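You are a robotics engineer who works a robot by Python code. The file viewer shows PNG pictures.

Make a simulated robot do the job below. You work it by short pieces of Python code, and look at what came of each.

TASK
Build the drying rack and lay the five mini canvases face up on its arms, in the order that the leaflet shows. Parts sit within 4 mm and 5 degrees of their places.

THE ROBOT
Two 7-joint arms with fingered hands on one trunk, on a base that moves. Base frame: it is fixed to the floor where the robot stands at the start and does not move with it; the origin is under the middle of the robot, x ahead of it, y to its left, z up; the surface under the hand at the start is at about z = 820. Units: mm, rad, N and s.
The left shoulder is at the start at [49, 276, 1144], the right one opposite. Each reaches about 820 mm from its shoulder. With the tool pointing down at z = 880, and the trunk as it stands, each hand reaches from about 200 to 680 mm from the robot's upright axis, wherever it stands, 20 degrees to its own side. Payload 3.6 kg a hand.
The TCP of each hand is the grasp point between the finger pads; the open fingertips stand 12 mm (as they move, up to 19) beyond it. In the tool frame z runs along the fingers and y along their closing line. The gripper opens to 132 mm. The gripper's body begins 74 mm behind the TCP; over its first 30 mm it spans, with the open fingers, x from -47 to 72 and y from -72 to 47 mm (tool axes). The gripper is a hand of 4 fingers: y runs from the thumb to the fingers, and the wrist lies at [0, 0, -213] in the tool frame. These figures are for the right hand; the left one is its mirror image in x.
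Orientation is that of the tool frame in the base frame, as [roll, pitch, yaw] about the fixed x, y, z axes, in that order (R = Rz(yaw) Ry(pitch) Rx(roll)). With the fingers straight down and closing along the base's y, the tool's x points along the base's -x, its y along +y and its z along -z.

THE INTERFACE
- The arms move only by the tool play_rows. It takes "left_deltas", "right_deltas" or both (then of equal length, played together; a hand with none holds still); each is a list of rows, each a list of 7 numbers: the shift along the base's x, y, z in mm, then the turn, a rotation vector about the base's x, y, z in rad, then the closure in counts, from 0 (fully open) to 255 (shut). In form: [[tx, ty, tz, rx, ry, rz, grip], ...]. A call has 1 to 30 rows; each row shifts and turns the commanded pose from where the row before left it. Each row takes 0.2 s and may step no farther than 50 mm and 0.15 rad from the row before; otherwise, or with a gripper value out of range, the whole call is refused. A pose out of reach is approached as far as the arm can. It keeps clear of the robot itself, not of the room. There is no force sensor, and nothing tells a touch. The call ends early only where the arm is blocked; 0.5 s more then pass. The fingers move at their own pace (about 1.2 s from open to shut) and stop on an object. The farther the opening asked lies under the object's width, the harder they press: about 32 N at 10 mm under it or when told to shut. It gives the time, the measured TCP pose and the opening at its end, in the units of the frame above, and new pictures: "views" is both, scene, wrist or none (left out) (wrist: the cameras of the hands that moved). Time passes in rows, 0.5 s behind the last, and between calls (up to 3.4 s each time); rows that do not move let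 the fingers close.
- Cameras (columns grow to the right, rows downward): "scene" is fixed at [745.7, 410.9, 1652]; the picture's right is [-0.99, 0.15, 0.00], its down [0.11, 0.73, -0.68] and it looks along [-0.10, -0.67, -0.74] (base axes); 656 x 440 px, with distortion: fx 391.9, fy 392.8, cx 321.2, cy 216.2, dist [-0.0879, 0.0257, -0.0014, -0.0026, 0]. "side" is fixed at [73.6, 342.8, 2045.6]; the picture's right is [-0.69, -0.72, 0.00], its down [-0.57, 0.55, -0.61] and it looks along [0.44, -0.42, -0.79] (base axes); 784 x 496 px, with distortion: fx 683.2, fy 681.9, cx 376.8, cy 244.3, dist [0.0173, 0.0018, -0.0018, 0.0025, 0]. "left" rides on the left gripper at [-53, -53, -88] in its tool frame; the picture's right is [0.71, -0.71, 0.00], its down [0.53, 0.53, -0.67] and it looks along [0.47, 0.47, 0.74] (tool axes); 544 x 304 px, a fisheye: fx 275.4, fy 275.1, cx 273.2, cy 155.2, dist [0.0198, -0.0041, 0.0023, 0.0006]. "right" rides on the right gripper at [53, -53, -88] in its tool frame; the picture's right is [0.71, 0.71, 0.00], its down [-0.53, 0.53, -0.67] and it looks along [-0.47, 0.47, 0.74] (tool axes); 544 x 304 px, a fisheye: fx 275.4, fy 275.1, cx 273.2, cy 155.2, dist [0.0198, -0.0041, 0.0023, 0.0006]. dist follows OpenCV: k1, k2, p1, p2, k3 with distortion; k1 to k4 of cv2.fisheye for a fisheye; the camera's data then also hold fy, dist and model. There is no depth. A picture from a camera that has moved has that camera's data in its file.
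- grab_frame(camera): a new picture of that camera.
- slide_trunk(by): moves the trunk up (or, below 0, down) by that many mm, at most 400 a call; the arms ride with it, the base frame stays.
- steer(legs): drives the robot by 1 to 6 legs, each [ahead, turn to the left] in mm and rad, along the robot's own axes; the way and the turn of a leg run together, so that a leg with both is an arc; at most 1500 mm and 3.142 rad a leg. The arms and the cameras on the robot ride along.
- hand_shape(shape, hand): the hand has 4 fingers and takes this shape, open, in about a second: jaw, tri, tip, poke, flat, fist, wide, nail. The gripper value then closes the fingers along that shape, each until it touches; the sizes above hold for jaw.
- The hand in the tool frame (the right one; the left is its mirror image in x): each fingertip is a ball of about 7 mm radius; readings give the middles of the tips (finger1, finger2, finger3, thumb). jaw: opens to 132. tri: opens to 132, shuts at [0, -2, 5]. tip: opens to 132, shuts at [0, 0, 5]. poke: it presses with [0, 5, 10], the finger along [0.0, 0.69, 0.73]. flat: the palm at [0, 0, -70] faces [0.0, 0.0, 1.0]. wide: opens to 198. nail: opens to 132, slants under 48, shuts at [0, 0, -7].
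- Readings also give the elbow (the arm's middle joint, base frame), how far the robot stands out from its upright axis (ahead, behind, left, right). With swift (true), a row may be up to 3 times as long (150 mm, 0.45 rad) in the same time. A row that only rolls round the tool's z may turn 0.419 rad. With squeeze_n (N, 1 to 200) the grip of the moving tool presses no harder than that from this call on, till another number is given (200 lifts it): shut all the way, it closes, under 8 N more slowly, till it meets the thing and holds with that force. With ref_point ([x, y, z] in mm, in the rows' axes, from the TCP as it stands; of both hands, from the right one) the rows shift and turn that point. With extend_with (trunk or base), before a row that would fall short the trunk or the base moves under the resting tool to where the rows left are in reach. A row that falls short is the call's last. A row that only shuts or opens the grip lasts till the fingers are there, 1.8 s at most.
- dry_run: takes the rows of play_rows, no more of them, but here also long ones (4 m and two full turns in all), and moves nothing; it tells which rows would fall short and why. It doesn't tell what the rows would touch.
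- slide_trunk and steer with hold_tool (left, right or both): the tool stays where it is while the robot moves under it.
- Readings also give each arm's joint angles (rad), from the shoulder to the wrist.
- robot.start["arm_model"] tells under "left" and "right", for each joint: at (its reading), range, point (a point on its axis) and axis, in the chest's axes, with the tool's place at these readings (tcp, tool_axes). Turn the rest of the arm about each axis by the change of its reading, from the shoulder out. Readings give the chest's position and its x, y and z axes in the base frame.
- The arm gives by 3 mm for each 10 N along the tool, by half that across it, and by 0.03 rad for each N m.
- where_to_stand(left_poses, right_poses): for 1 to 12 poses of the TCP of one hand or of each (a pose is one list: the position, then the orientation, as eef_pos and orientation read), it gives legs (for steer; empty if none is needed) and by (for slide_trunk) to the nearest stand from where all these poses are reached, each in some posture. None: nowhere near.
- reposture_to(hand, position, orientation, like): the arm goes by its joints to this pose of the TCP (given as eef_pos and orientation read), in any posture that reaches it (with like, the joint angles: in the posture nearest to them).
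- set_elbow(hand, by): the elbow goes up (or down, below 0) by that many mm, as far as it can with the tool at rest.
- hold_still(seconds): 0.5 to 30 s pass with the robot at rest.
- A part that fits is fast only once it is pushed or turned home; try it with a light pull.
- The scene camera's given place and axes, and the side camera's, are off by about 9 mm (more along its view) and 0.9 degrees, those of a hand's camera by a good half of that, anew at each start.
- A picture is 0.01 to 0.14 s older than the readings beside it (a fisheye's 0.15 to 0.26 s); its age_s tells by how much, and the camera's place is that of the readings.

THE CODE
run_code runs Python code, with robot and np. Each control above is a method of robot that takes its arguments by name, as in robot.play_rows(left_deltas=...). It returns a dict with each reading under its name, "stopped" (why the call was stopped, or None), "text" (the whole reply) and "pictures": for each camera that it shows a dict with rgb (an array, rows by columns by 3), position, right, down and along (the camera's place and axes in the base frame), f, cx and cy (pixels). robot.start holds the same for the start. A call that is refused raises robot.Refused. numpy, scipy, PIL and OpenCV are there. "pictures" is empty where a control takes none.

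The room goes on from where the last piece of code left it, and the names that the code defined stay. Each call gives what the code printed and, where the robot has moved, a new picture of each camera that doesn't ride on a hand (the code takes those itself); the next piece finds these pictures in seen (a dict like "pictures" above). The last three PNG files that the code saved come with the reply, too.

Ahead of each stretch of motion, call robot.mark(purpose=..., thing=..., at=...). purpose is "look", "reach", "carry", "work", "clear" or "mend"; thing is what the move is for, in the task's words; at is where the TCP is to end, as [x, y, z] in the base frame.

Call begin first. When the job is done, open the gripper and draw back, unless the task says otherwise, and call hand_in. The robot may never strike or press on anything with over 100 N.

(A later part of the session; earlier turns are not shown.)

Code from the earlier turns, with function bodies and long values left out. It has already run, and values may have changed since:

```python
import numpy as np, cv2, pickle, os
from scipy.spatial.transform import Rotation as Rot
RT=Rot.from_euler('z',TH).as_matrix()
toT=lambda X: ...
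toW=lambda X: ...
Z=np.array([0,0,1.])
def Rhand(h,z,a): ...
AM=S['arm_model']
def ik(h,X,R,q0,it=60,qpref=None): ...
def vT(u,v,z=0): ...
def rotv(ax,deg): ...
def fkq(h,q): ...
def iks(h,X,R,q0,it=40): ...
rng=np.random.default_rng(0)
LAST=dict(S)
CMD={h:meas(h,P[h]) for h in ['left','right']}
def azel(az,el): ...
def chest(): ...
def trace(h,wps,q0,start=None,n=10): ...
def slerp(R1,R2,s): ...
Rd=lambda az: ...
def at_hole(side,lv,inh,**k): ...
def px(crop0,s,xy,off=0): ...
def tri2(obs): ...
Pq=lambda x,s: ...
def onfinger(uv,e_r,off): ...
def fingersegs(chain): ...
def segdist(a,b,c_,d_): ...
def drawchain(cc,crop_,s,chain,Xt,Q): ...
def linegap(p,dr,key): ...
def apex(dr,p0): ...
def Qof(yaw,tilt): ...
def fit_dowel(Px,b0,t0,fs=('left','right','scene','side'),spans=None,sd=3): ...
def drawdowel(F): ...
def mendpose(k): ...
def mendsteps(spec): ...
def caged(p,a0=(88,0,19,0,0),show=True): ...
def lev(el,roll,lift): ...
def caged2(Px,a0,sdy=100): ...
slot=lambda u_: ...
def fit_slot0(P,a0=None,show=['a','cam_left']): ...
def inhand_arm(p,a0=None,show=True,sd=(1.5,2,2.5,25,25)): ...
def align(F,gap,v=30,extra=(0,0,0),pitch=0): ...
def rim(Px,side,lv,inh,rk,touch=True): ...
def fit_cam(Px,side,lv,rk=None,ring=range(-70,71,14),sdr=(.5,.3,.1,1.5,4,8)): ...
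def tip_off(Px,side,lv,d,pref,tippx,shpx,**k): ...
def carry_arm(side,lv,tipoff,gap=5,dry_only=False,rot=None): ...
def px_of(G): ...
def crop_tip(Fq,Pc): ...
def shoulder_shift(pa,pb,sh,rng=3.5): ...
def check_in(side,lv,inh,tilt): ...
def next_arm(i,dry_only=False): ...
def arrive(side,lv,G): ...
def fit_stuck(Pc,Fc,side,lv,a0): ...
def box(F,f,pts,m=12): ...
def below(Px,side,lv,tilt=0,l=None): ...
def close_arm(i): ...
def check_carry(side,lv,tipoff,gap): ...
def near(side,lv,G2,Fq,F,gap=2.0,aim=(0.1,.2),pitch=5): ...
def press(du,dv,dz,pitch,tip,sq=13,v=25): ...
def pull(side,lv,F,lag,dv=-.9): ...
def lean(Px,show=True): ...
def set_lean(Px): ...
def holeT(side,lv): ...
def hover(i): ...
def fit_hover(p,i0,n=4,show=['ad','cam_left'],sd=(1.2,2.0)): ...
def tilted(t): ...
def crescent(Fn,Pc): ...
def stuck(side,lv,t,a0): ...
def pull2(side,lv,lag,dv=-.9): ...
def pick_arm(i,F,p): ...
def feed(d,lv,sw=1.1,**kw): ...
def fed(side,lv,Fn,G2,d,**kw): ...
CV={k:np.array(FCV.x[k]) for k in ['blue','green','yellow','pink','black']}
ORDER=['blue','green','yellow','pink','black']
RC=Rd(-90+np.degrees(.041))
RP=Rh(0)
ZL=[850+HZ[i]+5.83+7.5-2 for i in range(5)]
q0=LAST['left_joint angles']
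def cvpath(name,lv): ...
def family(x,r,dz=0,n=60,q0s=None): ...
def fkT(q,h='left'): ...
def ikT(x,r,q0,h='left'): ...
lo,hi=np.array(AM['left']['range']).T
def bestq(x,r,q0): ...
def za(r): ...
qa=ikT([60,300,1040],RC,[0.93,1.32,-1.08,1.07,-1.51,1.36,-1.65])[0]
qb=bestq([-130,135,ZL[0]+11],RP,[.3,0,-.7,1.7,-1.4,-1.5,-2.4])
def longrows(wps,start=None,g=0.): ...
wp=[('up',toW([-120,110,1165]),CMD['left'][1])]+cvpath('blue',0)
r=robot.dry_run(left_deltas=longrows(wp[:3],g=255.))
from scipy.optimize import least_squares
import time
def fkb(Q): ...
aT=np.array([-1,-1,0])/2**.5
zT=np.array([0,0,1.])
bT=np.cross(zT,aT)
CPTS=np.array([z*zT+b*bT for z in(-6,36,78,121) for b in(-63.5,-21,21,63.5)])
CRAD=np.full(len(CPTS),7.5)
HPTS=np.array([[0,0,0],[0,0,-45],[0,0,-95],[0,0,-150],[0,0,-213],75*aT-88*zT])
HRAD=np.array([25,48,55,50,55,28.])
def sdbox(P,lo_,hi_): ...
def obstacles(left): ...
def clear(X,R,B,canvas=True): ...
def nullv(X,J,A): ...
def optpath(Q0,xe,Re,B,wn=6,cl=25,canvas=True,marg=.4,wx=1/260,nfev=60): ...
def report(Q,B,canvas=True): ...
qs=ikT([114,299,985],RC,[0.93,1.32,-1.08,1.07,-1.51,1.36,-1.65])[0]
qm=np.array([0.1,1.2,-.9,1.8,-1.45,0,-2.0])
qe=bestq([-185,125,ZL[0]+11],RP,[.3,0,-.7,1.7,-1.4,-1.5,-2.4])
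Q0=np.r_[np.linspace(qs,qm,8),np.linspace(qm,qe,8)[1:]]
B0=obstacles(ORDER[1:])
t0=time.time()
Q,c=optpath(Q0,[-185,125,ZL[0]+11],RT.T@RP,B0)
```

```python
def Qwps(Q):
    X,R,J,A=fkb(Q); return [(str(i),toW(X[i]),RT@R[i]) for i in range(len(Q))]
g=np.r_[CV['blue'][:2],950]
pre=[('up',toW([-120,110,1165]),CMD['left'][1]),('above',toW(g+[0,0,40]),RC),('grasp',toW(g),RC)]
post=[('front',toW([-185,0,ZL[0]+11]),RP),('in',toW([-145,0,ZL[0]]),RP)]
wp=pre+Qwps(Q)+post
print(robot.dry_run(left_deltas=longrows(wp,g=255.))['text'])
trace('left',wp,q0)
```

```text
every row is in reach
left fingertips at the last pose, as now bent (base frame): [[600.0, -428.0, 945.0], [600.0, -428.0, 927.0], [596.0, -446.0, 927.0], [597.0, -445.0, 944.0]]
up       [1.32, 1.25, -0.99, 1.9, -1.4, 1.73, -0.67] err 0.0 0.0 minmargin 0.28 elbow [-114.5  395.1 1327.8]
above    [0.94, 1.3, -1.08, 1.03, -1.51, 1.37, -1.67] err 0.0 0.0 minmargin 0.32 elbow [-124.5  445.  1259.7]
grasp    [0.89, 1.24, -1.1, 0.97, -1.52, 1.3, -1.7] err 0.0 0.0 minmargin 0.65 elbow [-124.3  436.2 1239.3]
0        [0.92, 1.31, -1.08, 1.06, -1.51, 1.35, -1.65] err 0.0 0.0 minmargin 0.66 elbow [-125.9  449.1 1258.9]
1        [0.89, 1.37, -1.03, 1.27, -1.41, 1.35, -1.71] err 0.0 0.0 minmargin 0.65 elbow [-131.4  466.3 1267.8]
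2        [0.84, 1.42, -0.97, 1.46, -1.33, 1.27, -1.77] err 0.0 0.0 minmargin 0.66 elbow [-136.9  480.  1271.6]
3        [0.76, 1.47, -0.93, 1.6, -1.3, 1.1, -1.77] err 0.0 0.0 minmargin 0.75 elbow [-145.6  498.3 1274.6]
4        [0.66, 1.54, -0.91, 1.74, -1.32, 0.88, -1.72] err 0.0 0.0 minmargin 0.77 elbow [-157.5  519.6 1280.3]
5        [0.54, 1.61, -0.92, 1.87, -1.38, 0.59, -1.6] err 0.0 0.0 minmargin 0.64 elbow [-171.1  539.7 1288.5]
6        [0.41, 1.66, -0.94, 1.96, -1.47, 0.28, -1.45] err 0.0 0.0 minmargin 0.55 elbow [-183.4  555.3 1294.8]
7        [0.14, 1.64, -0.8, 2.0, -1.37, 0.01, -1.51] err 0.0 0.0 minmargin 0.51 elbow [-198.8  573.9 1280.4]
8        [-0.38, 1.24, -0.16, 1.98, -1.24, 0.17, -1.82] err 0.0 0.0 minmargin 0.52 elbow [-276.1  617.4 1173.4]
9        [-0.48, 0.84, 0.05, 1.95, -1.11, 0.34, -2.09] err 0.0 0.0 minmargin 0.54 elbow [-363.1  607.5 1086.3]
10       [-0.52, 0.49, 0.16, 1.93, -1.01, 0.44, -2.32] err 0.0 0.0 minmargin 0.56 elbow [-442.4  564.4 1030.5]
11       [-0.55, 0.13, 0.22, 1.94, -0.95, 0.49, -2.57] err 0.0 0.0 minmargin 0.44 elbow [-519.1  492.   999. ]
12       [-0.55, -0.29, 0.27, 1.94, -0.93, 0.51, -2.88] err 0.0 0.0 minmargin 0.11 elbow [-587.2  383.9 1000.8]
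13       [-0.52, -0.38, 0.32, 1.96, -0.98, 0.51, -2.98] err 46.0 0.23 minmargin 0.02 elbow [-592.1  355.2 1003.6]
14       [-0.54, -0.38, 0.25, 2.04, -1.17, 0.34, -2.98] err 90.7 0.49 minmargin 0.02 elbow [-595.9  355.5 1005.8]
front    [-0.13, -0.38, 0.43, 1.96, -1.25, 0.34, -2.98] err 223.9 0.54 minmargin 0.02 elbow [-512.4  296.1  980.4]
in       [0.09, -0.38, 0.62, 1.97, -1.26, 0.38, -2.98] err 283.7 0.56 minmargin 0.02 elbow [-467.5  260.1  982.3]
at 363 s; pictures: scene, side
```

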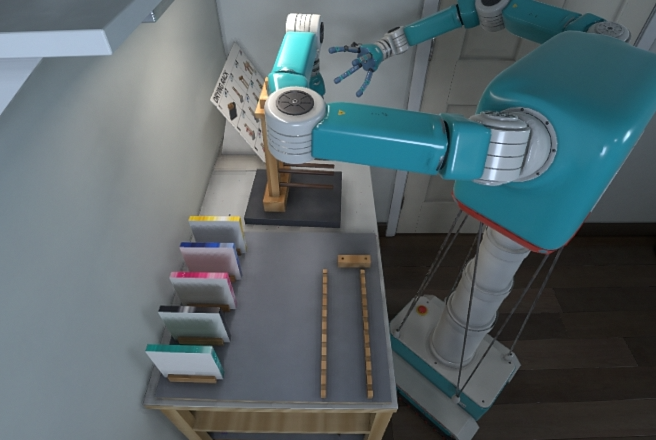

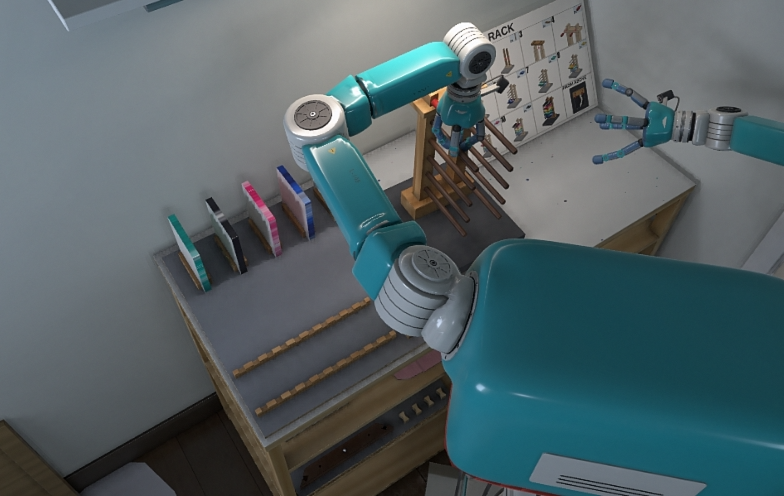

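```python
def nullm(X,J,A):
    Jm=np.concatenate([np.cross(A,X[:,None]-J)/300,A],2).transpose(0,2,1)
    N=np.stack([(-1)**k*np.linalg.det(np.delete(Jm,k,2)) for k in range(7)],1); m=np.linalg.norm(N,axis=1); return N/m[:,None],m
def optpath(Q0,xe,Re,B,wn=6,cl=25,canvas=True,marg=.4,wx=1/260,nfev=60,mman=.8,wm=2.,cend=0,cbeg=0):
    n=len(Q0); qs=Q0[0]
    def resb(V):
        m=len(V); Q=np.concatenate([np.tile(qs,(m,1,1)),V.reshape(m,n-1,7)],1); dQ=np.diff(Q,axis=1); Qm=(Q[:,1:]+Q[:,:-1])/2
        X,R,J,A=fkb(Q.reshape(-1,7)); Xm,Rm,Jm,Am=fkb(Qm.reshape(-1,7)); N,man=nullm(Xm,Jm,Am); N=N.reshape(m,n-1,7); man=man.reshape(m,n-1); man0=nullm(X,J,A)[1].reshape(m,n)
        c=np.minimum(cl,np.minimum(cbeg+cl*np.arange(n)/3,cend+cl*np.arange(n)[::-1]/2))
        pen=np.maximum(c[None,:,None]-clear(X,R,B,canvas).reshape(m,n,-1),0)[:,1:-1]/6
        penm=np.maximum(((c[1:]+c[:-1])/2)[None,:,None]-clear(Xm,Rm,B,canvas).reshape(m,n-1,-1),0)/6
        X=X.reshape(m,n,3); R=R.reshape(m,n,3,3); F=X+R[...,2]*120
        lim=np.maximum(marg-np.minimum(Q-lo,hi-Q),0)*3
        e=np.concatenate([(X[:,-1]-xe)/3,(R[:,-1]-Re).reshape(m,9)*30],1)
        return np.concatenate([dQ.reshape(m,-1)*.7,np.diff(dQ,axis=1).reshape(m,-1)*1.2,np.diff(X,axis=1).reshape(m,-1)*wx,np.diff(F,axis=1).reshape(m,-1)*wx,np.diff(R,axis=1).reshape(m,-1)*.7,np.diff(X,2,axis=1).reshape(m,-1)*wx*2,(N*dQ).sum(-1)*wn,np.maximum(mman-man,0)*wm,np.maximum(mman-man0,0)*wm,pen.reshape(m,-1),penm.reshape(m,-1),lim.reshape(m,-1),e],1)
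    def jac(v):
        V=np.tile(v,(len(v)+1,1)); V[1:]+=np.eye(len(v))*1e-5; r=resb(V); return ((r[1:]-r[0])/1e-5).T
    s=least_squares(lambda v:resb(v[None])[0],Q0[1:].ravel(),jac,max_nfev=nfev)
    return np.r_[qs[None],s.x.reshape(-1,7)],s.cost
def report(Q,B,canvas=True):
    X,R,J,A=fkb(Q); c=clear(X,R,B,canvas).min(1); mm=nullm(X,J,A)[1]
    for i in range(len(Q)): print(i,Q[i].round(2).tolist(),'tcp',X[i].round().tolist(),'z',R[i][:,2].round(2).tolist(),'a',(R[i]@aT).round(2).tolist(),'elb',J[i,3].round().tolist(),'clr',round(c[i]),'man',round(mm[i],2))
res={}
for q5 in(-.6,-2.4):
    qm=np.array([0.2,1.3,-.9,1.8,q5,0,-3.0-q5]); Q0=np.r_[np.linspace(qs,qm,8),np.linspace(qm,qe,8)[1:]]
    Qx,c=optpath(Q0,[-185,125,ZL[0]+11],RT.T@RP,B0); print(q5,c); report(Qx,B0); res[q5]=Qx
    wp=pre+Qwps(Qx)+post; print(robot.dry_run(left_deltas=longrows(wp,g=255.))['text'].split('\n')[0]); trace('left',wp[3:][::1],Qx[0],start=wp[3][1:]) if 0 else None
```

```text
-0.6 26.46929918340372
0 [0.92, 1.31, -1.08, 1.06, -1.51, 1.35, -1.65] tcp [114.0, 299.0, 985.0] z [-0.0, 0.0, -1.0] a [0.04, -1.0, -0.0] elb [-126.0, 449.0, 1259.0] clr 5 man 1.56
1 [0.6, 1.55, -0.91, 1.32, -1.02, 1.07, -1.98] tcp [63.0, 296.0, 997.0] z [-0.06, -0.42, -0.91] a [-0.08, -0.9, 0.42] elb [-162.0, 526.0, 1278.0] clr 7 man 1.33
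2 [0.2, 1.49, -0.57, 1.47, -0.42, 0.82, -2.5] tcp [16.0, 220.0, 1023.0] z [-0.06, -0.86, -0.51] a [-0.13, -0.5, 0.86] elb [-188.0, 559.0, 1241.0] clr 30 man 1.19
3 [-0.25, 1.39, -0.2, 1.57, 0.06, 0.81, -2.68] tcp [-3.0, 251.0, 1054.0] z [0.09, -0.99, -0.14] a [0.18, -0.12, 0.98] elb [-239.0, 603.0, 1213.0] clr 42 man 1.22
4 [-0.26, 1.46, -0.19, 1.58, 0.1, 0.66, -2.68] tcp [29.0, 260.0, 1057.0] z [0.21, -0.95, -0.23] a [0.16, -0.2, 0.97] elb [-235.0, 604.0, 1233.0] clr 46 man 1.03
5 [0.19, 1.58, -0.64, 1.66, -0.26, 0.21, -2.63] tcp [78.0, 218.0, 1035.0] z [0.39, -0.79, -0.48] a [-0.15, -0.57, 0.81] elb [-191.0, 565.0, 1266.0] clr 35 man 0.64
6 [0.78, 1.66, -1.37, 1.88, -0.27, -0.18, -2.6] tcp [53.0, 191.0, 1016.0] z [0.49, -0.67, -0.56] a [-0.17, -0.7, 0.69] elb [-168.0, 534.0, 1309.0] clr 27 man 0.49
7 [0.78, 1.74, -1.5, 2.01, -0.14, 0.03, -2.51] tcp [-43.0, 219.0, 976.0] z [0.21, -0.69, -0.69] a [0.07, -0.7, 0.71] elb [-183.0, 550.0, 1326.0] clr 25 man 0.27
8 [0.08, 1.77, -0.95, 2.26, -0.48, -0.18, -2.37] tcp [-135.0, 239.0, 955.0] z [0.2, -0.69, -0.69] a [0.01, -0.71, 0.71] elb [-209.0, 581.0, 1315.0] clr 26 man 0.24
9 [-0.32, 1.58, -0.7, 2.33, -0.9, -0.38, -2.2] tcp [-186.0, 232.0, 944.0] z [0.27, -0.78, -0.56] a [-0.02, -0.58, 0.81] elb [-238.0, 610.0, 1260.0] clr 24 man 0.36
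10 [-0.52, 0.87, -0.77, 2.35, -1.23, -1.05, -2.39] tcp [-224.0, 228.0, 944.0] z [0.82, -0.52, -0.25] a [0.14, -0.25, 0.96] elb [-383.0, 613.0, 1086.0] clr 48 man 1.0
11 [-0.61, 0.73, -0.94, 2.62, -0.88, -1.06, -2.43] tcp [-349.0, 193.0, 953.0] z [0.56, -0.6, -0.57] a [0.68, -0.05, 0.73] elb [-440.0, 610.0, 1073.0] clr 24 man 0.64
12 [-0.58, 0.54, -0.8, 2.65, -0.11, -1.13, -2.06] tcp [-422.0, 148.0, 933.0] z [0.11, -0.66, -0.74] a [0.94, 0.31, -0.14] elb [-468.0, 572.0, 1038.0] clr 98 man 0.64
13 [-0.31, 0.34, -0.77, 2.65, -0.5, -1.61, -2.23] tcp [-302.0, 142.0, 973.0] z [0.55, -0.42, -0.72] a [0.81, 0.47, 0.34] elb [-441.0, 483.0, 984.0] clr 11 man 0.65
14 [0.04, 0.35, -0.97, 1.85, -1.35, -1.74, -2.36] tcp [-185.0, 125.0, 947.0] z [1.0, 0.0, -0.0] a [0.0, 0.0, 1.0] elb [-356.0, 410.0, 975.0] clr 2 man 2.02
left hand would fall short: row 15, 16, 17, 18 (row 15: joint 4, 7 at its end (1 is at the shoulder); short by 47.0 mm and 0.244 rad; another posture of the arm reaches the last pose; with extend_with the robot looks for a place from which the rows are in reach)
-2.4 4.930568761501279
0 [0.92, 1.31, -1.08, 1.06, -1.51, 1.35, -1.65] tcp [114.0, 299.0, 985.0] z [-0.0, 0.0, -1.0] a [0.04, -1.0, -0.0] elb [-126.0, 449.0, 1259.0] clr 5 man 1.56
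1 [0.84, 1.43, -1.02, 1.18, -1.4, 1.38, -1.57] tcp [88.0, 325.0, 1000.0] z [-0.07, -0.05, -1.0] a [0.15, -0.99, 0.04] elb [-138.0, 484.0, 1273.0] clr 17 man 1.54
2 [0.74, 1.58, -0.98, 1.39, -1.35, 1.31, -1.46] tcp [58.0, 342.0, 1013.0] z [-0.06, -0.07, -1.0] a [0.19, -0.98, 0.05] elb [-158.0, 519.0, 1296.0] clr 17 man 1.49
3 [0.63, 1.74, -0.95, 1.73, -1.43, 1.06, -1.33] tcp [25.0, 331.0, 1019.0] z [0.09, -0.11, -0.99] a [0.11, -0.99, 0.12] elb [-184.0, 550.0, 1330.0] clr 35 man 1.22
4 [0.46, 1.82, -0.95, 2.07, -1.82, 0.41, -1.34] tcp [-14.0, 241.0, 1018.0] z [0.31, -0.5, -0.81] a [-0.43, -0.83, 0.35] elb [-199.0, 564.0, 1342.0] clr 24 man 0.46
5 [0.03, 1.62, -0.81, 1.91, -2.07, -0.35, -1.48] tcp [-38.0, 217.0, 987.0] z [0.29, -0.87, -0.39] a [-0.66, -0.48, 0.58] elb [-207.0, 582.0, 1271.0] clr 25 man 0.52
6 [-0.19, 1.47, -0.71, 1.9, -2.0, -0.65, -1.8] tcp [-71.0, 230.0, 979.0] z [0.36, -0.92, -0.14] a [-0.73, -0.37, 0.57] elb [-234.0, 602.0, 1222.0] clr 33 man 0.91
7 [-0.35, 1.4, -0.63, 1.98, -1.91, -0.74, -2.08] tcp [-101.0, 244.0, 981.0] z [0.44, -0.9, -0.07] a [-0.76, -0.41, 0.5] elb [-259.0, 618.0, 1210.0] clr 50 man 0.94
8 [-0.45, 1.4, -0.59, 2.05, -1.87, -0.76, -2.26] tcp [-124.0, 251.0, 984.0] z [0.46, -0.89, -0.06] a [-0.79, -0.44, 0.42] elb [-272.0, 628.0, 1212.0] clr 64 man 0.89
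9 [-0.48, 1.38, -0.59, 2.07, -1.9, -0.77, -2.35] tcp [-139.0, 251.0, 984.0] z [0.45, -0.89, -0.05] a [-0.83, -0.44, 0.36] elb [-278.0, 631.0, 1210.0] clr 65 man 0.89
10 [-0.47, 1.31, -0.61, 2.06, -1.94, -0.78, -2.39] tcp [-150.0, 244.0, 978.0] z [0.45, -0.89, -0.01] a [-0.84, -0.43, 0.34] elb [-288.0, 631.0, 1189.0] clr 61 man 0.98
11 [-0.44, 1.14, -0.64, 2.03, -1.95, -0.82, -2.43] tcp [-159.0, 230.0, 969.0] z [0.53, -0.84, 0.08] a [-0.79, -0.46, 0.41] elb [-312.0, 624.0, 1143.0] clr 48 man 1.19
12 [-0.41, 0.86, -0.66, 1.98, -1.89, -0.92, -2.45] tcp [-167.0, 206.0, 959.0] z [0.7, -0.69, 0.18] a [-0.63, -0.48, 0.61] elb [-357.0, 595.0, 1074.0] clr 28 man 1.49
13 [-0.35, 0.48, -0.67, 1.92, -1.79, -1.08, -2.45] tcp [-175.0, 172.0, 951.0] z [0.9, -0.38, 0.2] a [-0.34, -0.35, 0.87] elb [-420.0, 522.0, 1003.0] clr 12 man 1.78
14 [-0.25, 0.05, -0.63, 1.83, -1.65, -1.28, -2.39] tcp [-185.0, 125.0, 947.0] z [1.0, -0.0, 0.0] a [-0.0, -0.0, 1.0] elb [-477.0, 403.0, 967.0] clr 2 man 1.87
left hand would fall short: row 18 (row 18: the arm would meet the robot's body; short by 29.0 mm and 0.367 rad; another posture of the arm reaches the last pose; with extend_with the robot looks for a place from which the rows are in reach)
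at 363 s; pictures: scene, side
```

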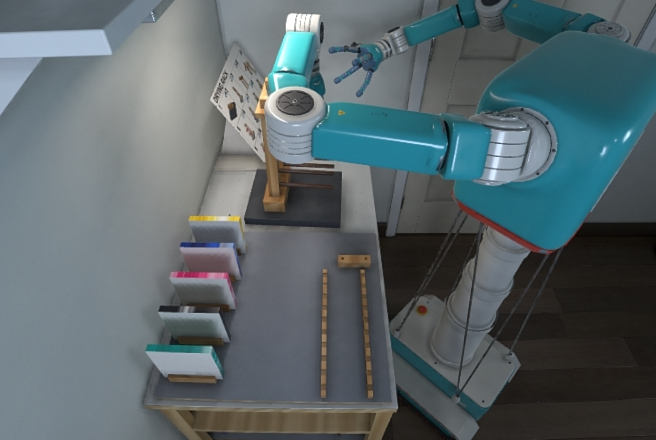

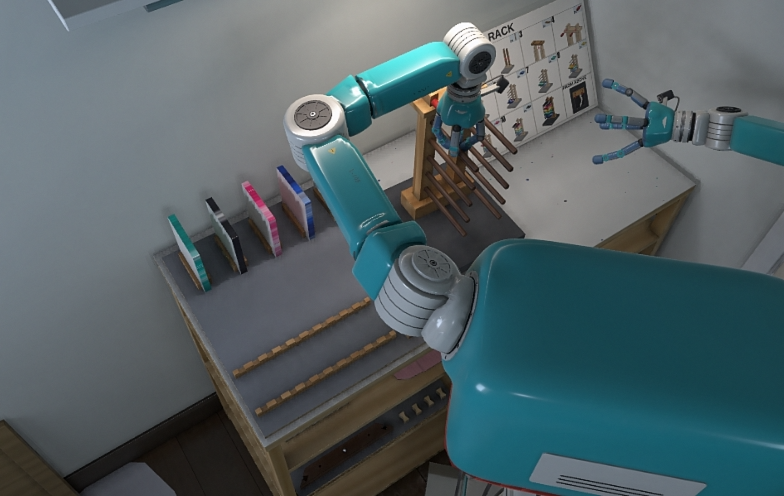

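```python
def dtest(wp,g=255.):
    t=robot.dry_run(left_deltas=longrows(wp,g=g))['text'].split('\n')[0]
    return t if 'every row' in t else t[28:140]
def jitter(wp,s=12,a=.06):
    return [(w[0],w[1]+rng.normal(0,s,3),Rot.from_rotvec(rng.normal(0,a,3)).as_matrix()@w[2]) for w in wp]
def prewp(name):
    g=np.r_[CV[name][:2],950]; return [('up',toW([-120,110,1165]),CMD['left'][1]),('above',toW(g+[0,0,40]),RC),('grasp',toW(g),RC),('lift',toW(g+[-5,0,35]),RC)]
def postwp(lv): return [('corner',toW([-185,125,ZL[lv]+11]),RP),('front',toW([-185,0,ZL[lv]+11]),RP),('in',toW([-145,0,ZL[lv]]),RP)]
t0=time.time()
w0=Qwps(Q); via=[w0[i] for i in(3,6,9,12)]
for lv in range(5):
    for k in range(4):
        v=[(n,x+Z*(ZL[lv]-ZL[0])*f,r) for (n,x,r),f in zip(via,(.3,.6,.9,1))]
        print(lv,dtest(prewp('blue')+(jitter(v) if k else v)+postwp(lv)))
print(time.time()-t0)
```

```text
0 row 8, 9, 10, 11 (row 8: the arm would meet the robot's body; short by 9.0 mm and 0.105 rad; another posture of 
0 every row is in reach
0 row 8, 9, 10, 11 (row 8: the arm would meet the robot's body; short by 12.0 mm and 0.087 rad; another posture of
0 row 9, 10, 11 (row 9: the arm would meet the robot's body; short by 100.0 mm and 0.663 rad; another posture of t
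1 row 8, 9, 10, 11 (row 8: the arm would meet the robot's body; short by 4.0 mm and 0.052 rad; another posture of 
1 row 8, 9, 10, 11 (row 8: the arm would meet the robot's body; short by 7.0 mm and 0.052 rad; another posture of 
1 every row is in reach
1 row 9 (row 9: the arm would meet the robot's body; short by 70.0 mm and 0.524 rad; another posture of the arm re
2 every row is in reach
2 every row is in reach
2 row 9 (row 9: the arm would meet the robot's body; short by 4.0 mm and 0.035 rad; the last pose is in reach with
2 row 9 (row 9: the arm would meet the robot's body; short by 68.0 mm and 0.489 rad; the last pose is in reach wit
3 row 7, 8, 9, 10, 11 (row 7: joint 3, 7 at its end (1 is at the shoulder); short by 30.0 mm and 0.384 rad; anothe
3 every row is in reach
3 row 9 (row 9: the arm would meet the robot's body; short by 46.0 mm and 0.332 rad; another posture of the arm re
3 every row is in reach
4 row 7, 8, 9, 10, 11 (row 7: joint 3, 7 at its end (1 is at the shoulder); short by 3.0 mm and 0.052 rad; another
4 row 8, 9, 10, 11 (row 8: joint 3, 7 at its end (1 is at the shoulder); short by 77.0 mm and 0.873 rad; another p
4 row 8, 9, 10, 11 (row 8: joint 3, 7 at its end (1 is at the shoulder); short by 77.0 mm and 0.838 rad; another p
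4 row 7, 8, 9, 10, 11 (row 7: joint 3, 7 at its end (1 is at the shoulder); short by 3.0 mm and 0.052 rad; another
23.911811351776123
at 363 s; pictures: scene, side
```

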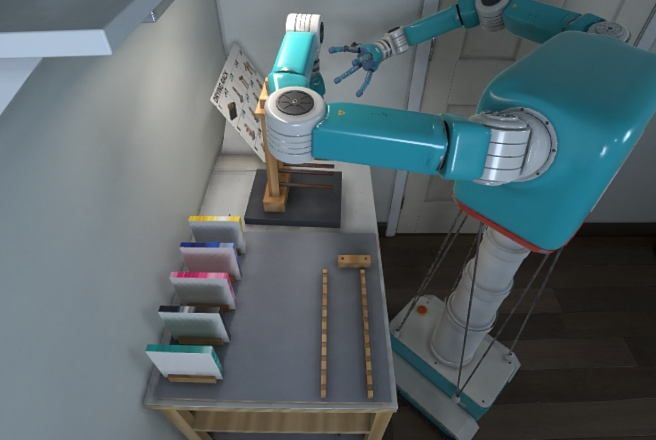

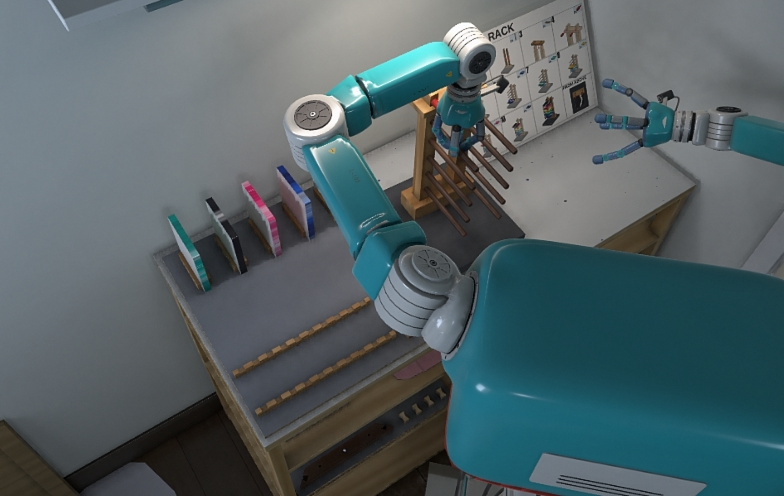

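```python
cp0,cR0=chest(); print(toT(cp0),np.degrees(np.arctan2(*(RT.T@cR0[:,0])[[1,0]])))
def chestAt(u,v,hd,z): return toW([u,v,z]),RT@rotv([0,0,1],hd)
def trace2(h,ch,wps,q0,n=10,pr=True):
    cp,cR=ch; X,R=wps[0][1:]; q=np.array(q0,float); lo,hi=np.array(AM[h]['range']).T; worst=9; emax=0
    for name,x,r in wps:
        rv=Rot.from_matrix(r@R.T).as_rotvec(); mm=9
        for s in np.linspace(0,1,n+1)[1:]:
            q,ep,er=ik(h,cR.T@(X+(x-X)*s-cp),cR.T@Rot.from_rotvec(rv*s).as_matrix()@R,q); mm=min(mm,np.minimum(q-lo,hi-q).min()); emax=max(emax,ep)
        el=toT(cR@fkq(h,q)[2][3]+cp); X,R=x,r; worst=min(worst,mm)
        if pr: print(f'{name:8s}',np.round(q,2).tolist(),'err',round(ep,1),round(er,2),'minmargin',round(mm,2),'elbow',el.round().tolist())
    return q,worst,emax
RR=lambda z,a:Rhand('right',vT(*z),vT(*a))
RCr=RR([0,0,-1],azel(-90+np.degrees(.041),0)); RPr=RR([1,0,0],[0,0,1])
def cvpathR(name,lv):
    c=CV[name]; g=np.r_[c[:2],950]
    return [('above',toW(g+[0,0,40]),RCr),('grasp',toW(g),RCr),('lift',toW(g+[-5,0,40]),RCr),('out',toW([-10,c[1]*.8+30,1030]),slerp(RCr,RPr,.15)),('mid',toW([-70,200,max(ZL[lv]+30,1020)]),slerp(RCr,RPr,.7)),('side',toW([-130,135,ZL[lv]+11]),RPr),('corner',toW([-185,120,ZL[lv]+11]),RPr),('front',toW([-185,0,ZL[lv]+11]),RPr),('in',toW([-145,0,ZL[lv]]),RPr)]
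print(LAST['right_joint angles'],AM['right']['at'])
for hd in (42,):
  ch=chestAt(-644,540,hd,1274)
  for lv in (0,4):
    print('hd',hd,'lv',lv); trace2('right',ch,cvpathR(ORDER[lv],lv),[0.94,1.3,-1.08,1.03,-1.51,1.37,1.0])
```

```text
[-637.   168.9 1274.1] -42.05387048430362
[1.555, 0.56, -1.944, 0.976, -2.505, -0.85, 1.871] [1.51041, 1.29591, -0.90792, 1.61827, -1.33622, 1.96646, 2.30349]
hd 42 lv 0
above    [0.79, 1.45, -1.05, 0.97, -1.4, 1.32, 1.15] err 0.0 0.0 minmargin 0.69 elbow [-150.0, 216.0, 1270.0]
grasp    [0.75, 1.38, -1.06, 0.9, -1.4, 1.25, 1.12] err 0.0 0.0 minmargin 0.7 elbow [-148.0, 225.0, 1249.0]
lift     [0.77, 1.47, -1.05, 1.01, -1.39, 1.31, 1.17] err 0.0 0.0 minmargin 0.7 elbow [-153.0, 211.0, 1273.0]
out      [0.58, 1.99, -1.1, 1.94, -1.63, 1.01, 1.59] err 0.0 0.0 minmargin 0.57 elbow [-233.0, 135.0, 1387.0]
mid      [-1.13, 2.55, -0.19, 2.39, -2.84, 1.55, 2.9] err 48.9 0.28 minmargin 0.02 elbow [-173.0, 293.0, 1412.0]
side     [-1.13, 2.55, -0.01, 2.3, -2.84, 1.99, 2.98] err 278.4 0.76 minmargin 0.02 elbow [-172.0, 298.0, 1413.0]
corner   [-1.13, 2.55, 0.01, 2.42, -2.84, 1.99, 2.98] err 289.0 0.74 minmargin 0.02 elbow [-172.0, 299.0, 1413.0]
front    [-1.13, 2.39, -0.09, 2.28, -2.84, 1.99, 2.98] err 317.6 0.85 minmargin 0.02 elbow [-179.0, 247.0, 1404.0]
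in       [-1.13, 2.38, -0.08, 2.18, -2.84, 1.99, 2.98] err 325.2 0.89 minmargin 0.02 elbow [-179.0, 247.0, 1403.0]
hd 42 lv 4
above    [1.02, 1.17, -1.11, 0.95, -1.56, 1.4, 1.45] err 0.0 0.0 minmargin 0.61 elbow [-123.0, 306.0, 1252.0]
grasp    [0.98, 1.11, -1.12, 0.88, -1.57, 1.33, 1.42] err 0.0 0.0 minmargin 0.62 elbow [-124.0, 316.0, 1231.0]
lift     [1.02, 1.19, -1.11, 1.0, -1.56, 1.39, 1.47] err 0.0 0.0 minmargin 0.61 elbow [-123.0, 300.0, 1253.0]
out      [0.9, 1.64, -1.13, 1.93, -1.76, 1.35, 1.87] err 0.0 0.0 minmargin 0.59 elbow [-169.0, 188.0, 1323.0]
mid      [1.0, 2.55, -1.78, 2.49, -2.84, 1.13, 1.74] err 78.1 0.29 minmargin 0.02 elbow [-391.0, 90.0, 1446.0]
side     [-1.13, 2.5, -0.52, 2.49, -2.84, 1.99, 2.98] err 44.9 0.64 minmargin 0.02 elbow [-177.0, 269.0, 1412.0]
corner   [-1.13, 2.36, -0.42, 2.49, -2.84, 1.99, 2.98] err 63.2 0.77 minmargin 0.02 elbow [-184.0, 231.0, 1402.0]
front    [0.22, 1.72, -2.55, 2.49, -2.84, 1.99, 2.98] err 239.2 1.36 minmargin 0.02 elbow [-237.0, 107.0, 1304.0]
in       [-1.13, 2.0, -1.02, 2.49, -2.84, 1.99, 2.74] err 220.3 1.27 minmargin 0.02 elbow [-240.0, 123.0, 1372.0]
at 363 s; pictures: none, as the robot has not moved
```

```python
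def family2(h,ch,x,r,n=60):
    cp,cR=ch; lo,hi=np.array(AM[h]['range']).T; out=[]
    for i in range(n):
        q0=lo+(hi-lo)*(.05+.9*rng.random(7)); q,ok=iks(h,cR.T@(toW(x)-cp),cR.T@r,q0)
        if ok: out.append((np.minimum(q-lo,hi-q).min(),q,toT(cR@fkq(h,q)[2][3]+cp)))
    return sorted(out,key=lambda o:-o[0])
for hd,z in ((42,1274),(25,1200)):
  ch=chestAt(-644 if hd>30 else -600,540 if hd>30 else 590,hd,z)
  for lv in (0,4):
    print('hd',hd,'lv',lv)
    for m,q,el in family2('right',ch,[-145,0,ZL[lv]],RPr)[:10]: print(round(m,2),q.round(2).tolist(),el.round().tolist())
```

```text
hd 42 lv 0
0.44 [-0.53, 0.04, 1.32, 1.45, -0.91, 0.82, -2.57] [-541.0, 213.0, 1005.0]
0.44 [-0.23, 0.03, 1.77, 1.45, 1.8, -1.12, 0.75] [-477.0, 261.0, 974.0]
0.43 [-0.25, 0.03, 1.75, 1.45, -1.32, 1.1, -2.4] [-481.0, 259.0, 975.0]
0.43 [-0.44, 0.02, 1.46, 1.45, -1.06, 0.9, -2.49] [-525.0, 230.0, 993.0]
0.43 [-0.44, 0.02, 1.47, 1.45, 2.07, -0.91, 0.65] [-523.0, 231.0, 992.0]
0.42 [-0.3, 0.02, 1.67, 1.45, -1.25, 1.05, -2.42] [-495.0, 252.0, 979.0]
0.42 [-0.36, 0.02, 1.59, 1.45, 1.96, -0.99, 0.7] [-506.0, 244.0, 984.0]
0.4 [-0.57, 0.05, 1.26, 1.45, -0.84, 0.79, -2.6] [-547.0, 206.0, 1011.0]
0.34 [-0.76, 1.34, -0.96, 1.44, 1.96, 1.66, 2.43] [-343.0, 47.0, 1221.0]
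0.32 [-0.72, 1.35, -1.03, 1.44, -1.15, -1.69, -0.71] [-336.0, 50.0, 1221.0]
hd 42 lv 4
0.53 [-0.18, 0.19, 1.98, 1.98, 1.46, -1.3, 1.48] [-437.0, 232.0, 982.0]
0.53 [-0.37, 0.13, 1.8, 1.99, 1.57, -1.08, 1.49] [-493.0, 213.0, 993.0]
0.51 [-0.49, 0.11, 1.68, 1.99, 1.64, -0.95, 1.48] [-525.0, 199.0, 1007.0]
0.5 [-0.63, 0.1, 1.54, 1.99, -1.39, 0.79, -1.69] [-558.0, 180.0, 1029.0]
0.5 [-0.6, 0.1, 1.57, 1.99, -1.42, 0.83, -1.68] [-550.0, 185.0, 1023.0]
0.37 [0.05, 0.33, 2.2, 1.98, 1.3, -1.6, 1.42] [-358.0, 249.0, 988.0]
0.31 [-0.84, 0.13, 1.34, 1.99, -1.2, 0.57, -1.78] [-595.0, 152.0, 1070.0]
0.29 [0.13, 0.4, 2.27, 1.97, 1.24, -1.71, 1.38] [-329.0, 253.0, 997.0]
0.28 [0.14, 0.41, 2.28, 1.97, -1.92, 1.72, -1.76] [-325.0, 253.0, 999.0]
0.12 [0.25, 0.53, 2.39, 1.97, -2.04, 1.89, -1.84] [-281.0, 254.0, 1021.0]
hd 25 lv 0
0.62 [-0.5, 0.22, 1.12, 1.67, -1.13, 0.74, -2.22] [-563.0, 204.0, 935.0]
0.62 [-0.54, 0.24, 1.08, 1.67, -1.07, 0.7, -2.25] [-570.0, 197.0, 942.0]
0.62 [-0.5, 0.21, 1.13, 1.67, 2.0, -0.74, 0.92] [-562.0, 205.0, 935.0]
0.56 [-0.35, 0.16, 1.31, 1.67, 1.81, -0.91, 1.0] [-529.0, 232.0, 914.0]
0.55 [-0.32, 0.15, 1.34, 1.67, 1.78, -0.94, 1.01] [-524.0, 236.0, 912.0]
0.55 [0.04, 0.14, 1.77, 1.67, 1.45, -1.35, 1.03] [-426.0, 279.0, 897.0]
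0.54 [-0.27, 0.14, 1.4, 1.68, 1.73, -0.99, 1.02] [-511.0, 244.0, 907.0]
0.54 [-0.26, 0.14, 1.41, 1.67, 1.72, -1.0, 1.02] [-509.0, 245.0, 906.0]
0.53 [-0.04, 0.13, 1.68, 1.68, 1.51, -1.26, 1.04] [-448.0, 272.0, 896.0]
0.53 [-0.07, 0.13, 1.64, 1.68, 1.54, -1.22, 1.04] [-458.0, 269.0, 897.0]
hd 25 lv 4
0.47 [0.08, 0.44, 1.79, 2.04, 1.26, -1.53, 1.66] [-377.0, 206.0, 933.0]
0.47 [-0.48, 0.42, 1.42, 2.04, -1.6, 0.91, -1.37] [-536.0, 149.0, 962.0]
0.47 [-0.35, 0.41, 1.51, 2.04, -1.67, 1.06, -1.38] [-502.0, 164.0, 945.0]
0.47 [-0.3, 0.41, 1.54, 2.04, 1.45, -1.11, 1.76] [-489.0, 169.0, 940.0]
0.24 [0.3, 0.51, 1.92, 2.04, -2.01, 1.77, -1.57] [-314.0, 221.0, 953.0]
0.23 [-0.2, 2.34, -1.6, 2.04, 1.97, 1.66, 2.72] [-344.0, 127.0, 1395.0]
0.23 [-0.15, 2.34, -1.64, 2.04, 1.96, 1.64, 2.71] [-350.0, 125.0, 1397.0]
0.21 [0.09, 2.35, -1.79, 2.04, 1.88, 1.54, 2.67] [-376.0, 116.0, 1400.0]
0.18 [0.37, 2.39, -1.96, 2.04, 1.8, 1.42, 2.64] [-409.0, 106.0, 1400.0]
0.14 [-1.01, 0.6, 1.11, 2.03, 2.06, -0.3, 1.53] [-629.0, 90.0, 1087.0]
at 363 s; pictures: none, as the robot has not moved
```

```python
qp=bestq([-145,0,ZL[0]],RP,[.3,0,-.7,1.7,-1.4,-1.5,-2.4]); q2=qp.copy(); q2[6]+=2*np.pi-np.pi/2; print(q2,za(fkT(q2)[1]))
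RPs=fkT(q2)[1]; Dside=np.round(RP.T@RPs); RPs=RP@Dside; RCs=RC@Dside; print(za(RPs),za(RCs))
for nm in ORDER:
    print(nm)
    for m,q,el in [f for f in family(np.r_[CV[nm][:2],950],RCs,n=40) if f[1][5]<0][::3]: print(round(m,2),q.round(2).tolist(),el.round().tolist())
for lv in range(5):
    for nm,x in (('corner',[-185,125,ZL[lv]+11]),('front',[-185,0,ZL[lv]+11]),('in',[-145,0,ZL[lv]])):
        q=bestq(x,RPs,q2); print(lv,nm,q.round(2).tolist(),round(np.minimum(q-lo,hi-q).min(),2),fkT(q)[2][3].round().tolist())
```

```text
[ 0.3  0.  -0.8  1.4 -1.4 -1.5  2.4] ([1.0, 0.0, 0.0], [0.0, -1.0, -0.0])
([1.0, 0.0, 0.0], [-0.0, -1.0, 0.0]) ([0.0, 0.0, -1.0], [-1.0, -0.04, 0.0])
blue
0.2 [0.86, 0.42, 1.03, 0.97, -0.46, -1.81, -0.86] [-167.0, 278.0, 1120.0]
0.45 [0.66, 1.06, -0.42, 0.96, 1.14, -1.56, -0.18] [-138.0, 431.0, 1178.0]
0.52 [0.71, 1.13, -0.61, 0.96, 1.29, -1.48, -0.15] [-134.0, 436.0, 1196.0]
0.0 [1.54, 0.59, 2.57, 0.96, -2.07, -1.05, -1.1] [-131.0, 233.0, 1293.0]
green
0.26 [0.56, 0.88, 1.1, 0.73, -0.14, -1.75, -1.15] [-158.0, 443.0, 1141.0]
0.31 [0.36, 1.04, 0.57, 0.72, 0.55, -1.69, -0.89] [-174.0, 495.0, 1153.0]
0.37 [0.31, 1.11, 0.38, 0.71, 0.77, -1.64, -0.82] [-177.0, 509.0, 1164.0]
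0.49 [0.95, 0.85, 1.89, 0.73, -1.14, -1.51, -1.45] [-125.0, 386.0, 1192.0]
0.68 [0.37, 1.43, -0.6, 0.72, 1.69, -1.31, -0.71] [-171.0, 534.0, 1233.0]
0.48 [0.88, 1.53, -1.75, 0.73, 2.38, -1.07, -0.83] [-151.0, 508.0, 1282.0]
yellow
0.25 [0.82, 0.6, 0.28, 0.79, 0.27, -1.76, -0.38] [-150.0, 308.0, 1137.0]
0.31 [0.8, 0.73, -0.04, 0.79, 0.61, -1.7, -0.26] [-141.0, 334.0, 1150.0]
0.69 [1.06, 1.05, -1.21, 0.8, 1.61, -1.32, -0.07] [-114.0, 365.0, 1234.0]
0.77 [1.24, 1.07, -1.68, 0.8, 1.96, -1.17, -0.1] [-110.0, 353.0, 1266.0]
0.17 [1.49, 0.96, -2.39, 0.79, 2.59, -0.98, -0.28] [-111.0, 313.0, 1303.0]
pink
0.12 [0.62, 0.64, 0.76, 1.01, 0.01, -1.88, -0.79] [-167.0, 371.0, 1102.0]
0.58 [0.54, 1.28, -0.56, 1.0, 1.41, -1.42, -0.26] [-150.0, 489.0, 1210.0]
0.35 [1.37, 0.58, 2.22, 1.01, -1.64, -1.26, -1.35] [-128.0, 252.0, 1249.0]
0.81 [1.11, 1.43, -1.72, 1.02, 2.05, -1.05, -0.33] [-130.0, 464.0, 1293.0]
0.0 [1.51, 0.73, 2.57, 1.0, -2.05, -1.04, -1.28] [-118.0, 275.0, 1296.0]
black
0.16 [0.6, 0.71, 1.0, 0.94, -0.14, -1.85, -1.01] [-163.0, 396.0, 1112.0]
0.31 [0.34, 1.04, 0.26, 0.92, 0.81, -1.7, -0.59] [-176.0, 491.0, 1146.0]
0.45 [0.32, 1.2, -0.06, 0.92, 1.14, -1.56, -0.49] [-173.0, 513.0, 1178.0]
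0.53 [0.34, 1.28, -0.25, 0.92, 1.31, -1.48, -0.46] [-170.0, 520.0, 1197.0]
0.64 [0.41, 1.37, -0.52, 0.93, 1.52, -1.37, -0.45] [-165.0, 522.0, 1223.0]
0 corner [-0.17, 0.15, -0.72, 1.84, -1.56, -1.42, 2.32] 0.55 [-442.0, 411.0, 965.0]
0 front [0.19, -0.03, -0.79, 1.43, -1.46, -1.58, 2.35] 0.37 [-399.0, 288.0, 973.0]
0 in [0.25, 0.01, -0.74, 1.37, -1.4, -1.53, 2.4] 0.41 [-375.0, 286.0, 977.0]
1 corner [-0.17, 0.14, -0.72, 2.01, -1.54, -1.41, 2.14] 0.51 [-444.0, 409.0, 965.0]
1 front [0.19, -0.03, -0.78, 1.61, -1.46, -1.58, 2.17] 0.37 [-398.0, 289.0, 973.0]
1 in [0.24, 0.02, -0.72, 1.55, -1.4, -1.53, 2.22] 0.42 [-375.0, 289.0, 977.0]
2 corner [-0.15, 0.12, -0.71, 2.16, -1.51, -1.42, 1.96] 0.36 [-443.0, 399.0, 964.0]
2 front [0.22, -0.04, -0.76, 1.75, -1.46, -1.59, 2.01] 0.36 [-394.0, 281.0, 976.0]
2 in [0.26, 0.01, -0.69, 1.7, -1.38, -1.54, 2.06] 0.41 [-371.0, 284.0, 979.0]
3 corner [-0.11, 0.07, -0.7, 2.28, -1.49, -1.43, 1.77] 0.23 [-441.0, 378.0, 962.0]
3 front [0.27, -0.06, -0.74, 1.86, -1.44, -1.62, 1.84] 0.34 [-388.0, 265.0, 981.0]
3 in [0.31, -0.0, -0.67, 1.82, -1.36, -1.56, 1.9] 0.4 [-366.0, 271.0, 983.0]
4 corner [-0.05, -0.02, -0.68, 2.39, -1.48, -1.42, 1.56] 0.13 [-444.0, 344.0, 963.0]
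4 front [0.35, -0.09, -0.71, 1.95, -1.43, -1.65, 1.68] 0.31 [-379.0, 243.0, 991.0]
4 in [0.37, -0.03, -0.63, 1.91, -1.34, -1.59, 1.74] 0.37 [-358.0, 251.0, 992.0]
at 363 s; pictures: none, as the robot has not moved
```

```python
def rlog(R):
    v=np.stack([R[...,2,1]-R[...,1,2],R[...,0,2]-R[...,2,0],R[...,1,0]-R[...,0,1]],-1)/2; s=np.linalg.norm(v,axis=-1); c=(np.trace(R,axis1=-2,axis2=-1)-1)/2
    return v*(np.arctan2(s,c)/np.maximum(s,1e-9))[...,None]
def trackb(Xp,Rp,q0,Wt=None,pull=0,qpref=None):
    """Xp m,n,3  Rp m,n,3,3 (T frame) -> Q m,n,7, err m,n, manip"""
    m,n=Xp.shape[:2]; q=np.array(np.broadcast_to(q0,(m,7))); Q=np.zeros((m,n,7)); E=np.zeros((m,n)); M=np.zeros((m,n)); EL=np.zeros((m,n,3))
    Wt=np.ones((m,7)) if Wt is None else np.broadcast_to(Wt,(m,7))
    for i in range(n):
        for it in range(2):
            X,R,J,A=fkb(q); e=np.c_[(Xp[:,i]-X)/300,rlog(Rp[:,i]@R.transpose(0,2,1))]
            Jm=np.concatenate([np.cross(A,X[:,None]-J)/300,A],2).transpose(0,2,1); JW=Jm*Wt[:,None,:]; G=JW@Jm.transpose(0,2,1)
            dq=np.einsum('mij,mi->mj',JW,np.linalg.solve(G+1e-3*np.eye(6),e[...,None])[...,0]); dq*=np.minimum(1,.3/np.maximum(np.abs(dq).max(1),1e-9))[:,None]; q=q+dq
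        Q[:,i]=q; E[:,i]=np.linalg.norm(e,axis=1); M[:,i]=np.sqrt(np.maximum(np.linalg.det(Jm@Jm.transpose(0,2,1)),0)); EL[:,i]=J[:,3]
    return Q,E,M,EL
from scipy.interpolate import BSpline
def bbasis(k,n):
    t=np.r_[[0]*3,np.linspace(0,1,k-2),[1]*3]; return BSpline(t,np.eye(k),3)(np.linspace(0,1,n))
RCt,RPt=RT.T@RC,RT.T@RP
def angR(a):   # yaw about z, roll about u, pitch about v, applied to the pick orientation (hand down, camera to -v)
    sh=a.shape[:-1]; a=a.reshape(-1,3); return (Rot.from_euler('yxz',a[:,::-1]).as_matrix()@(RT.T@Rd(-90))).reshape(*sh,3,3)
print(np.round(angR(np.array([[.041,0,0]]))[0]-RCt,3).max(),np.round(angR(np.array([[np.pi/2,-np.pi/2,0]]))[0]-RPt,3).max())
X_,R_,_,_=fkb(Q); print(np.degrees(Rot.from_matrix(R_@(RT.T@Rd(-90)).T).as_euler('yxz')[:,::-1]).round())
```

```text
0.0 0.0
[[   2.    0.   -0.]
 [  -8.   -6.    3.]
 [ -18.  -15.    2.]
 [ -21.  -20.   -3.]
 [ -21.  -25.   -9.]
 [ -18.  -31.  -15.]
 [ -14.  -39.  -19.]
 [  -7.  -50.  -20.]
 [   3.  -63.  -15.]
 [  22.  -74.   -1.]
 [  75.  -82.   46.]
 [ 149.  -80.  110.]
 [-178.  -76.  127.]
 [-155.  -79.  133.]
 [-149.  -90.  121.]]
at 363 s; pictures: none, as the robot has not moved
```

```python
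NS=44
def mkpath(C,p0,p1,n=NS):
    m=len(C); P=np.concatenate([np.tile(p0,(m,1,1)),C,np.tile(p1,(m,1,1))],1); D=np.einsum('nk,mkd->mnd',bbasis(P.shape[1],n),P); return D[...,:3],angR(D[...,3:])
SC=np.array([30,30,20,.2,.2,.2])
def search(p0,p1,tail,q0,B,C0,gens=25,pop=60,S=5,sig=1.,elb=None,canvas=True,cl=25,seed=0,cbeg=3,cend=2,qend=None,sw=.25):
    rg=np.random.default_rng(seed); k=len(C0); mu=np.array(C0,float).ravel(); sc=np.tile(SC,k); Cov=np.eye(len(mu))*sig**2
    pert=rg.normal(0,.2,(S,k,6))*SC; pert[0]=0; Wt=np.exp(rg.normal(0,sw,(S,7))); Wt[0]=1
    if S>=5: pert[3]=-pert[1]; pert[4]=-pert[2]; Wt[3]=1/Wt[1]; Wt[4]=1/Wt[2]
    def cost(Cs,det=False):
        m=len(Cs); X,R=mkpath(Cs,p0,p1); c=clear(X.reshape(-1,3),R.reshape(-1,3,3),B,canvas).min(1).reshape(m,NS)
        s=np.linspace(0,1,NS); need=np.minimum(cl,np.minimum(cbeg+cl*s*5,cend+cl*(1-s)*6))
        F=X+R[...,2]*120; Wr=X-R[...,2]*213; L=lambda Y:np.linalg.norm(np.diff(Y,axis=1),axis=2).sum(1)
        ang=np.linalg.norm(rlog(R[:,1:]@R[:,:-1].transpose(0,1,3,2)),axis=2).sum(1)
        c0=(L(X)+.5*L(F)+.5*L(Wr))/500+ang*.6+(np.maximum(need-c,0)**2).mean(1)/8+(np.diff(X,2,axis=1)**2).sum((1,2))/150
        Xs,Rs=mkpath((Cs[:,None]+pert[None]).reshape(-1,k,6),p0,p1)
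        if tail is not None: Xs=np.concatenate([Xs,np.tile(tail[0],(len(Xs),1,1))],1); Rs=np.concatenate([Rs,np.tile(tail[1],(len(Xs),1,1,1))],1)
        Qq,E,M,EL=trackb(Xs,Rs,q0,np.tile(Wt,(m,1))); mg=np.minimum(Qq-lo,hi-Qq).min(2)
        c1=(np.maximum(.3-mg,0)**2).max(1)*25+np.linalg.norm(np.diff(Qq,axis=1),axis=2).sum(1)*.2+np.maximum(.35-M.min(1),0)**2*25+np.maximum(np.abs(np.diff(Qq,axis=1)).max((1,2))-.15,0)*6
        if elb is not None: c1+=(np.linalg.norm(EL[:,NS-1]-elb,axis=1)/70)**2
        if qend is not None: c1+=((Qq[:,NS-1]-qend)**2).sum(1)*1.5
        c1=np.minimum(c1,6+np.log1p(np.maximum(c1-6,0))).reshape(m,S)
        if det: return c0,c1,Qq,M,EL,c,X,R,mg
        return c0+c1.mean(1)
    best=(1e9,None)
    for gi in range(gens):
        Zs=rg.multivariate_normal(np.zeros(len(mu)),Cov,pop); Zs[0]=0
        if best[1] is not None: Zs[1]=(best[1]-mu)/sc
        f=cost((mu+Zs*sc).reshape(pop,k,6)); o=np.argsort(f); ne=pop//5; w=np.log(ne+.5)-np.log(np.arange(1,ne+1)); w/=w.sum()
        if f[o[0]]<best[0]: best=(f[o[0]],mu+Zs[o[0]]*sc)
        Ze=Zs[o[:ne]]; mu=mu+(w@Ze)*sc; Cov=.75*Cov+.25*(Ze.T*w)@Ze
    C=best[1].reshape(k,6); return C,best[0],cost(C[None],True)
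def showres(det,step=4):
    c0,c1,Qq,M,EL,c,X,R,mg=det; print('c0',c0.round(2),'c1',c1.round(2),'minman',M.min(1).round(2),'margin',mg.min(1).round(2),'elbow end',EL[:,NS-1].round().tolist())
    for i in list(range(0,NS,step))+[NS-1]: print(i,Qq[0,i].round(2).tolist(),'tcp',X[0,i].round().tolist(),'z',R[0,i][:,2].round(2).tolist(),'a',(R[0,i]@aT).round(2).tolist(),'clr',round(c[0,i]),'man',M[0,i].round(2))
def tailfor(lv):
    X=np.r_[np.linspace([-185,125,ZL[lv]+11],[-185,0,ZL[lv]+11],4)[1:],[[-145,0,ZL[lv]]]]; return X,np.tile(RPt,(len(X),1,1))
p0=np.array([114,299,985,.041,0,0]); p1=np.array([-185,125,ZL[0]+11,np.pi/2,-np.pi/2,0])
C0=np.array([[40,290,1010,0,-.1,0],[-20,210,1020,0,-.6,-.3],[-70,220,960,.1,-1.2,-.3],[-150,210,947,1.0,-1.6,0]])
t0=time.time(); C,f,det=search(p0,p1,tailfor(0),qs,B0,C0,gens=40,elb=np.array([-385,412,970])); print(time.time()-t0,f); showres(det); print(C.round(2))
```

```text
17.379310607910156 5.657705405852614
c0 [4.] c1 [[1.5 2.  1.8 1.6 1.6]] minman [0.3 0.3 0.3 0.3 0.3] margin [0.2 0.2 0.2 0.2 0.2] elbow end [[-400.0, 414.0, 968.0], [-437.0, 411.0, 965.0], [-347.0, 408.0, 977.0], [-362.0, 411.0, 974.0], [-420.0, 413.0, 966.0]]
0 [0.92, 1.31, -1.08, 1.06, -1.51, 1.35, -1.65] tcp [114.0, 299.0, 985.0] z [0.0, 0.0, -1.0] a [0.04, -1.0, 0.0] clr 4 man 1.55
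4 [0.77, 1.52, -1.01, 1.4, -1.3, 1.29, -1.64] tcp [41.0, 301.0, 1000.0] z [-0.12, -0.13, -0.98] a [-0.02, -0.99, 0.14] clr 14 man 1.58
8 [0.62, 1.64, -0.96, 1.61, -1.13, 1.09, -1.68] tcp [-6.0, 288.0, 998.0] z [-0.14, -0.29, -0.95] a [-0.03, -0.95, 0.3] clr 23 man 1.36
12 [0.48, 1.71, -0.94, 1.77, -1.0, 0.8, -1.76] tcp [-35.0, 270.0, 988.0] z [-0.1, -0.45, -0.89] a [-0.02, -0.89, 0.46] clr 31 man 1.02
16 [0.34, 1.74, -0.92, 1.88, -0.86, 0.49, -1.89] tcp [-51.0, 253.0, 976.0] z [-0.01, -0.59, -0.8] a [-0.01, -0.8, 0.59] clr 39 man 0.66
20 [0.14, 1.73, -0.83, 1.96, -0.64, 0.22, -2.12] tcp [-61.0, 242.0, 967.0] z [0.11, -0.69, -0.71] a [0.02, -0.71, 0.7] clr 40 man 0.36
24 [-0.18, 1.62, -0.55, 2.05, -0.53, -0.04, -2.28] tcp [-69.0, 235.0, 959.0] z [0.28, -0.74, -0.61] a [0.07, -0.62, 0.78] clr 26 man 0.37
28 [-0.29, 1.46, -0.51, 2.17, -0.56, -0.41, -2.3] tcp [-83.0, 229.0, 952.0] z [0.5, -0.71, -0.5] a [0.16, -0.5, 0.85] clr 26 man 0.56
32 [-0.3, 1.15, -0.58, 2.28, -0.65, -0.88, -2.41] tcp [-106.0, 221.0, 945.0] z [0.75, -0.54, -0.39] a [0.24, -0.33, 0.91] clr 24 man 0.9
36 [-0.26, 0.72, -0.68, 2.23, -0.95, -1.27, -2.48] tcp [-136.0, 204.0, 941.0] z [0.93, -0.27, -0.26] a [0.23, -0.15, 0.96] clr 27 man 1.32
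40 [-0.17, 0.4, -0.77, 2.03, -1.28, -1.5, -2.44] tcp [-166.0, 168.0, 941.0] z [0.99, -0.04, -0.12] a [0.12, -0.02, 0.99] clr 16 man 1.77
43 [-0.07, 0.26, -0.84, 1.84, -1.46, -1.58, -2.39] tcp [-185.0, 125.0, 947.0] z [1.0, -0.0, -0.0] a [0.0, 0.0, 1.0] clr 2 man 2.01
[[  10.1  313.5 1016.2   -0.1   -0.1    0.2]
 [ -65.6  243.7  972.6   -0.    -0.6    0.1]
 [ -60.   232.5  953.2    0.    -1.    -0.3]
 [-158.8  207.8  932.6    1.3   -1.4   -0.3]]
at 363 s; pictures: none, as the robot has not moved
```

```python
def Cwps(C,p0,p1,n=14):
    X,R=mkpath(C[None],p0,p1,n); return [(str(i),toW(X[0,i]),RT@R[0,i]) for i in range(n)]
for k in range(9):
    Cj=C+(rng.normal(0,.2,C.shape)*SC if k else 0)
    print(dtest(prewp('blue')[:3]+Cwps(Cj,p0,p1)+postwp(0)[1:]))
```

```text
every row is in reach
every row is in reach
every row is in reach
every row is in reach
every row is in reach
every row is in reach
every row is in reach
every row is in reach
every row is in reach
at 363 s; pictures: scene, side
```

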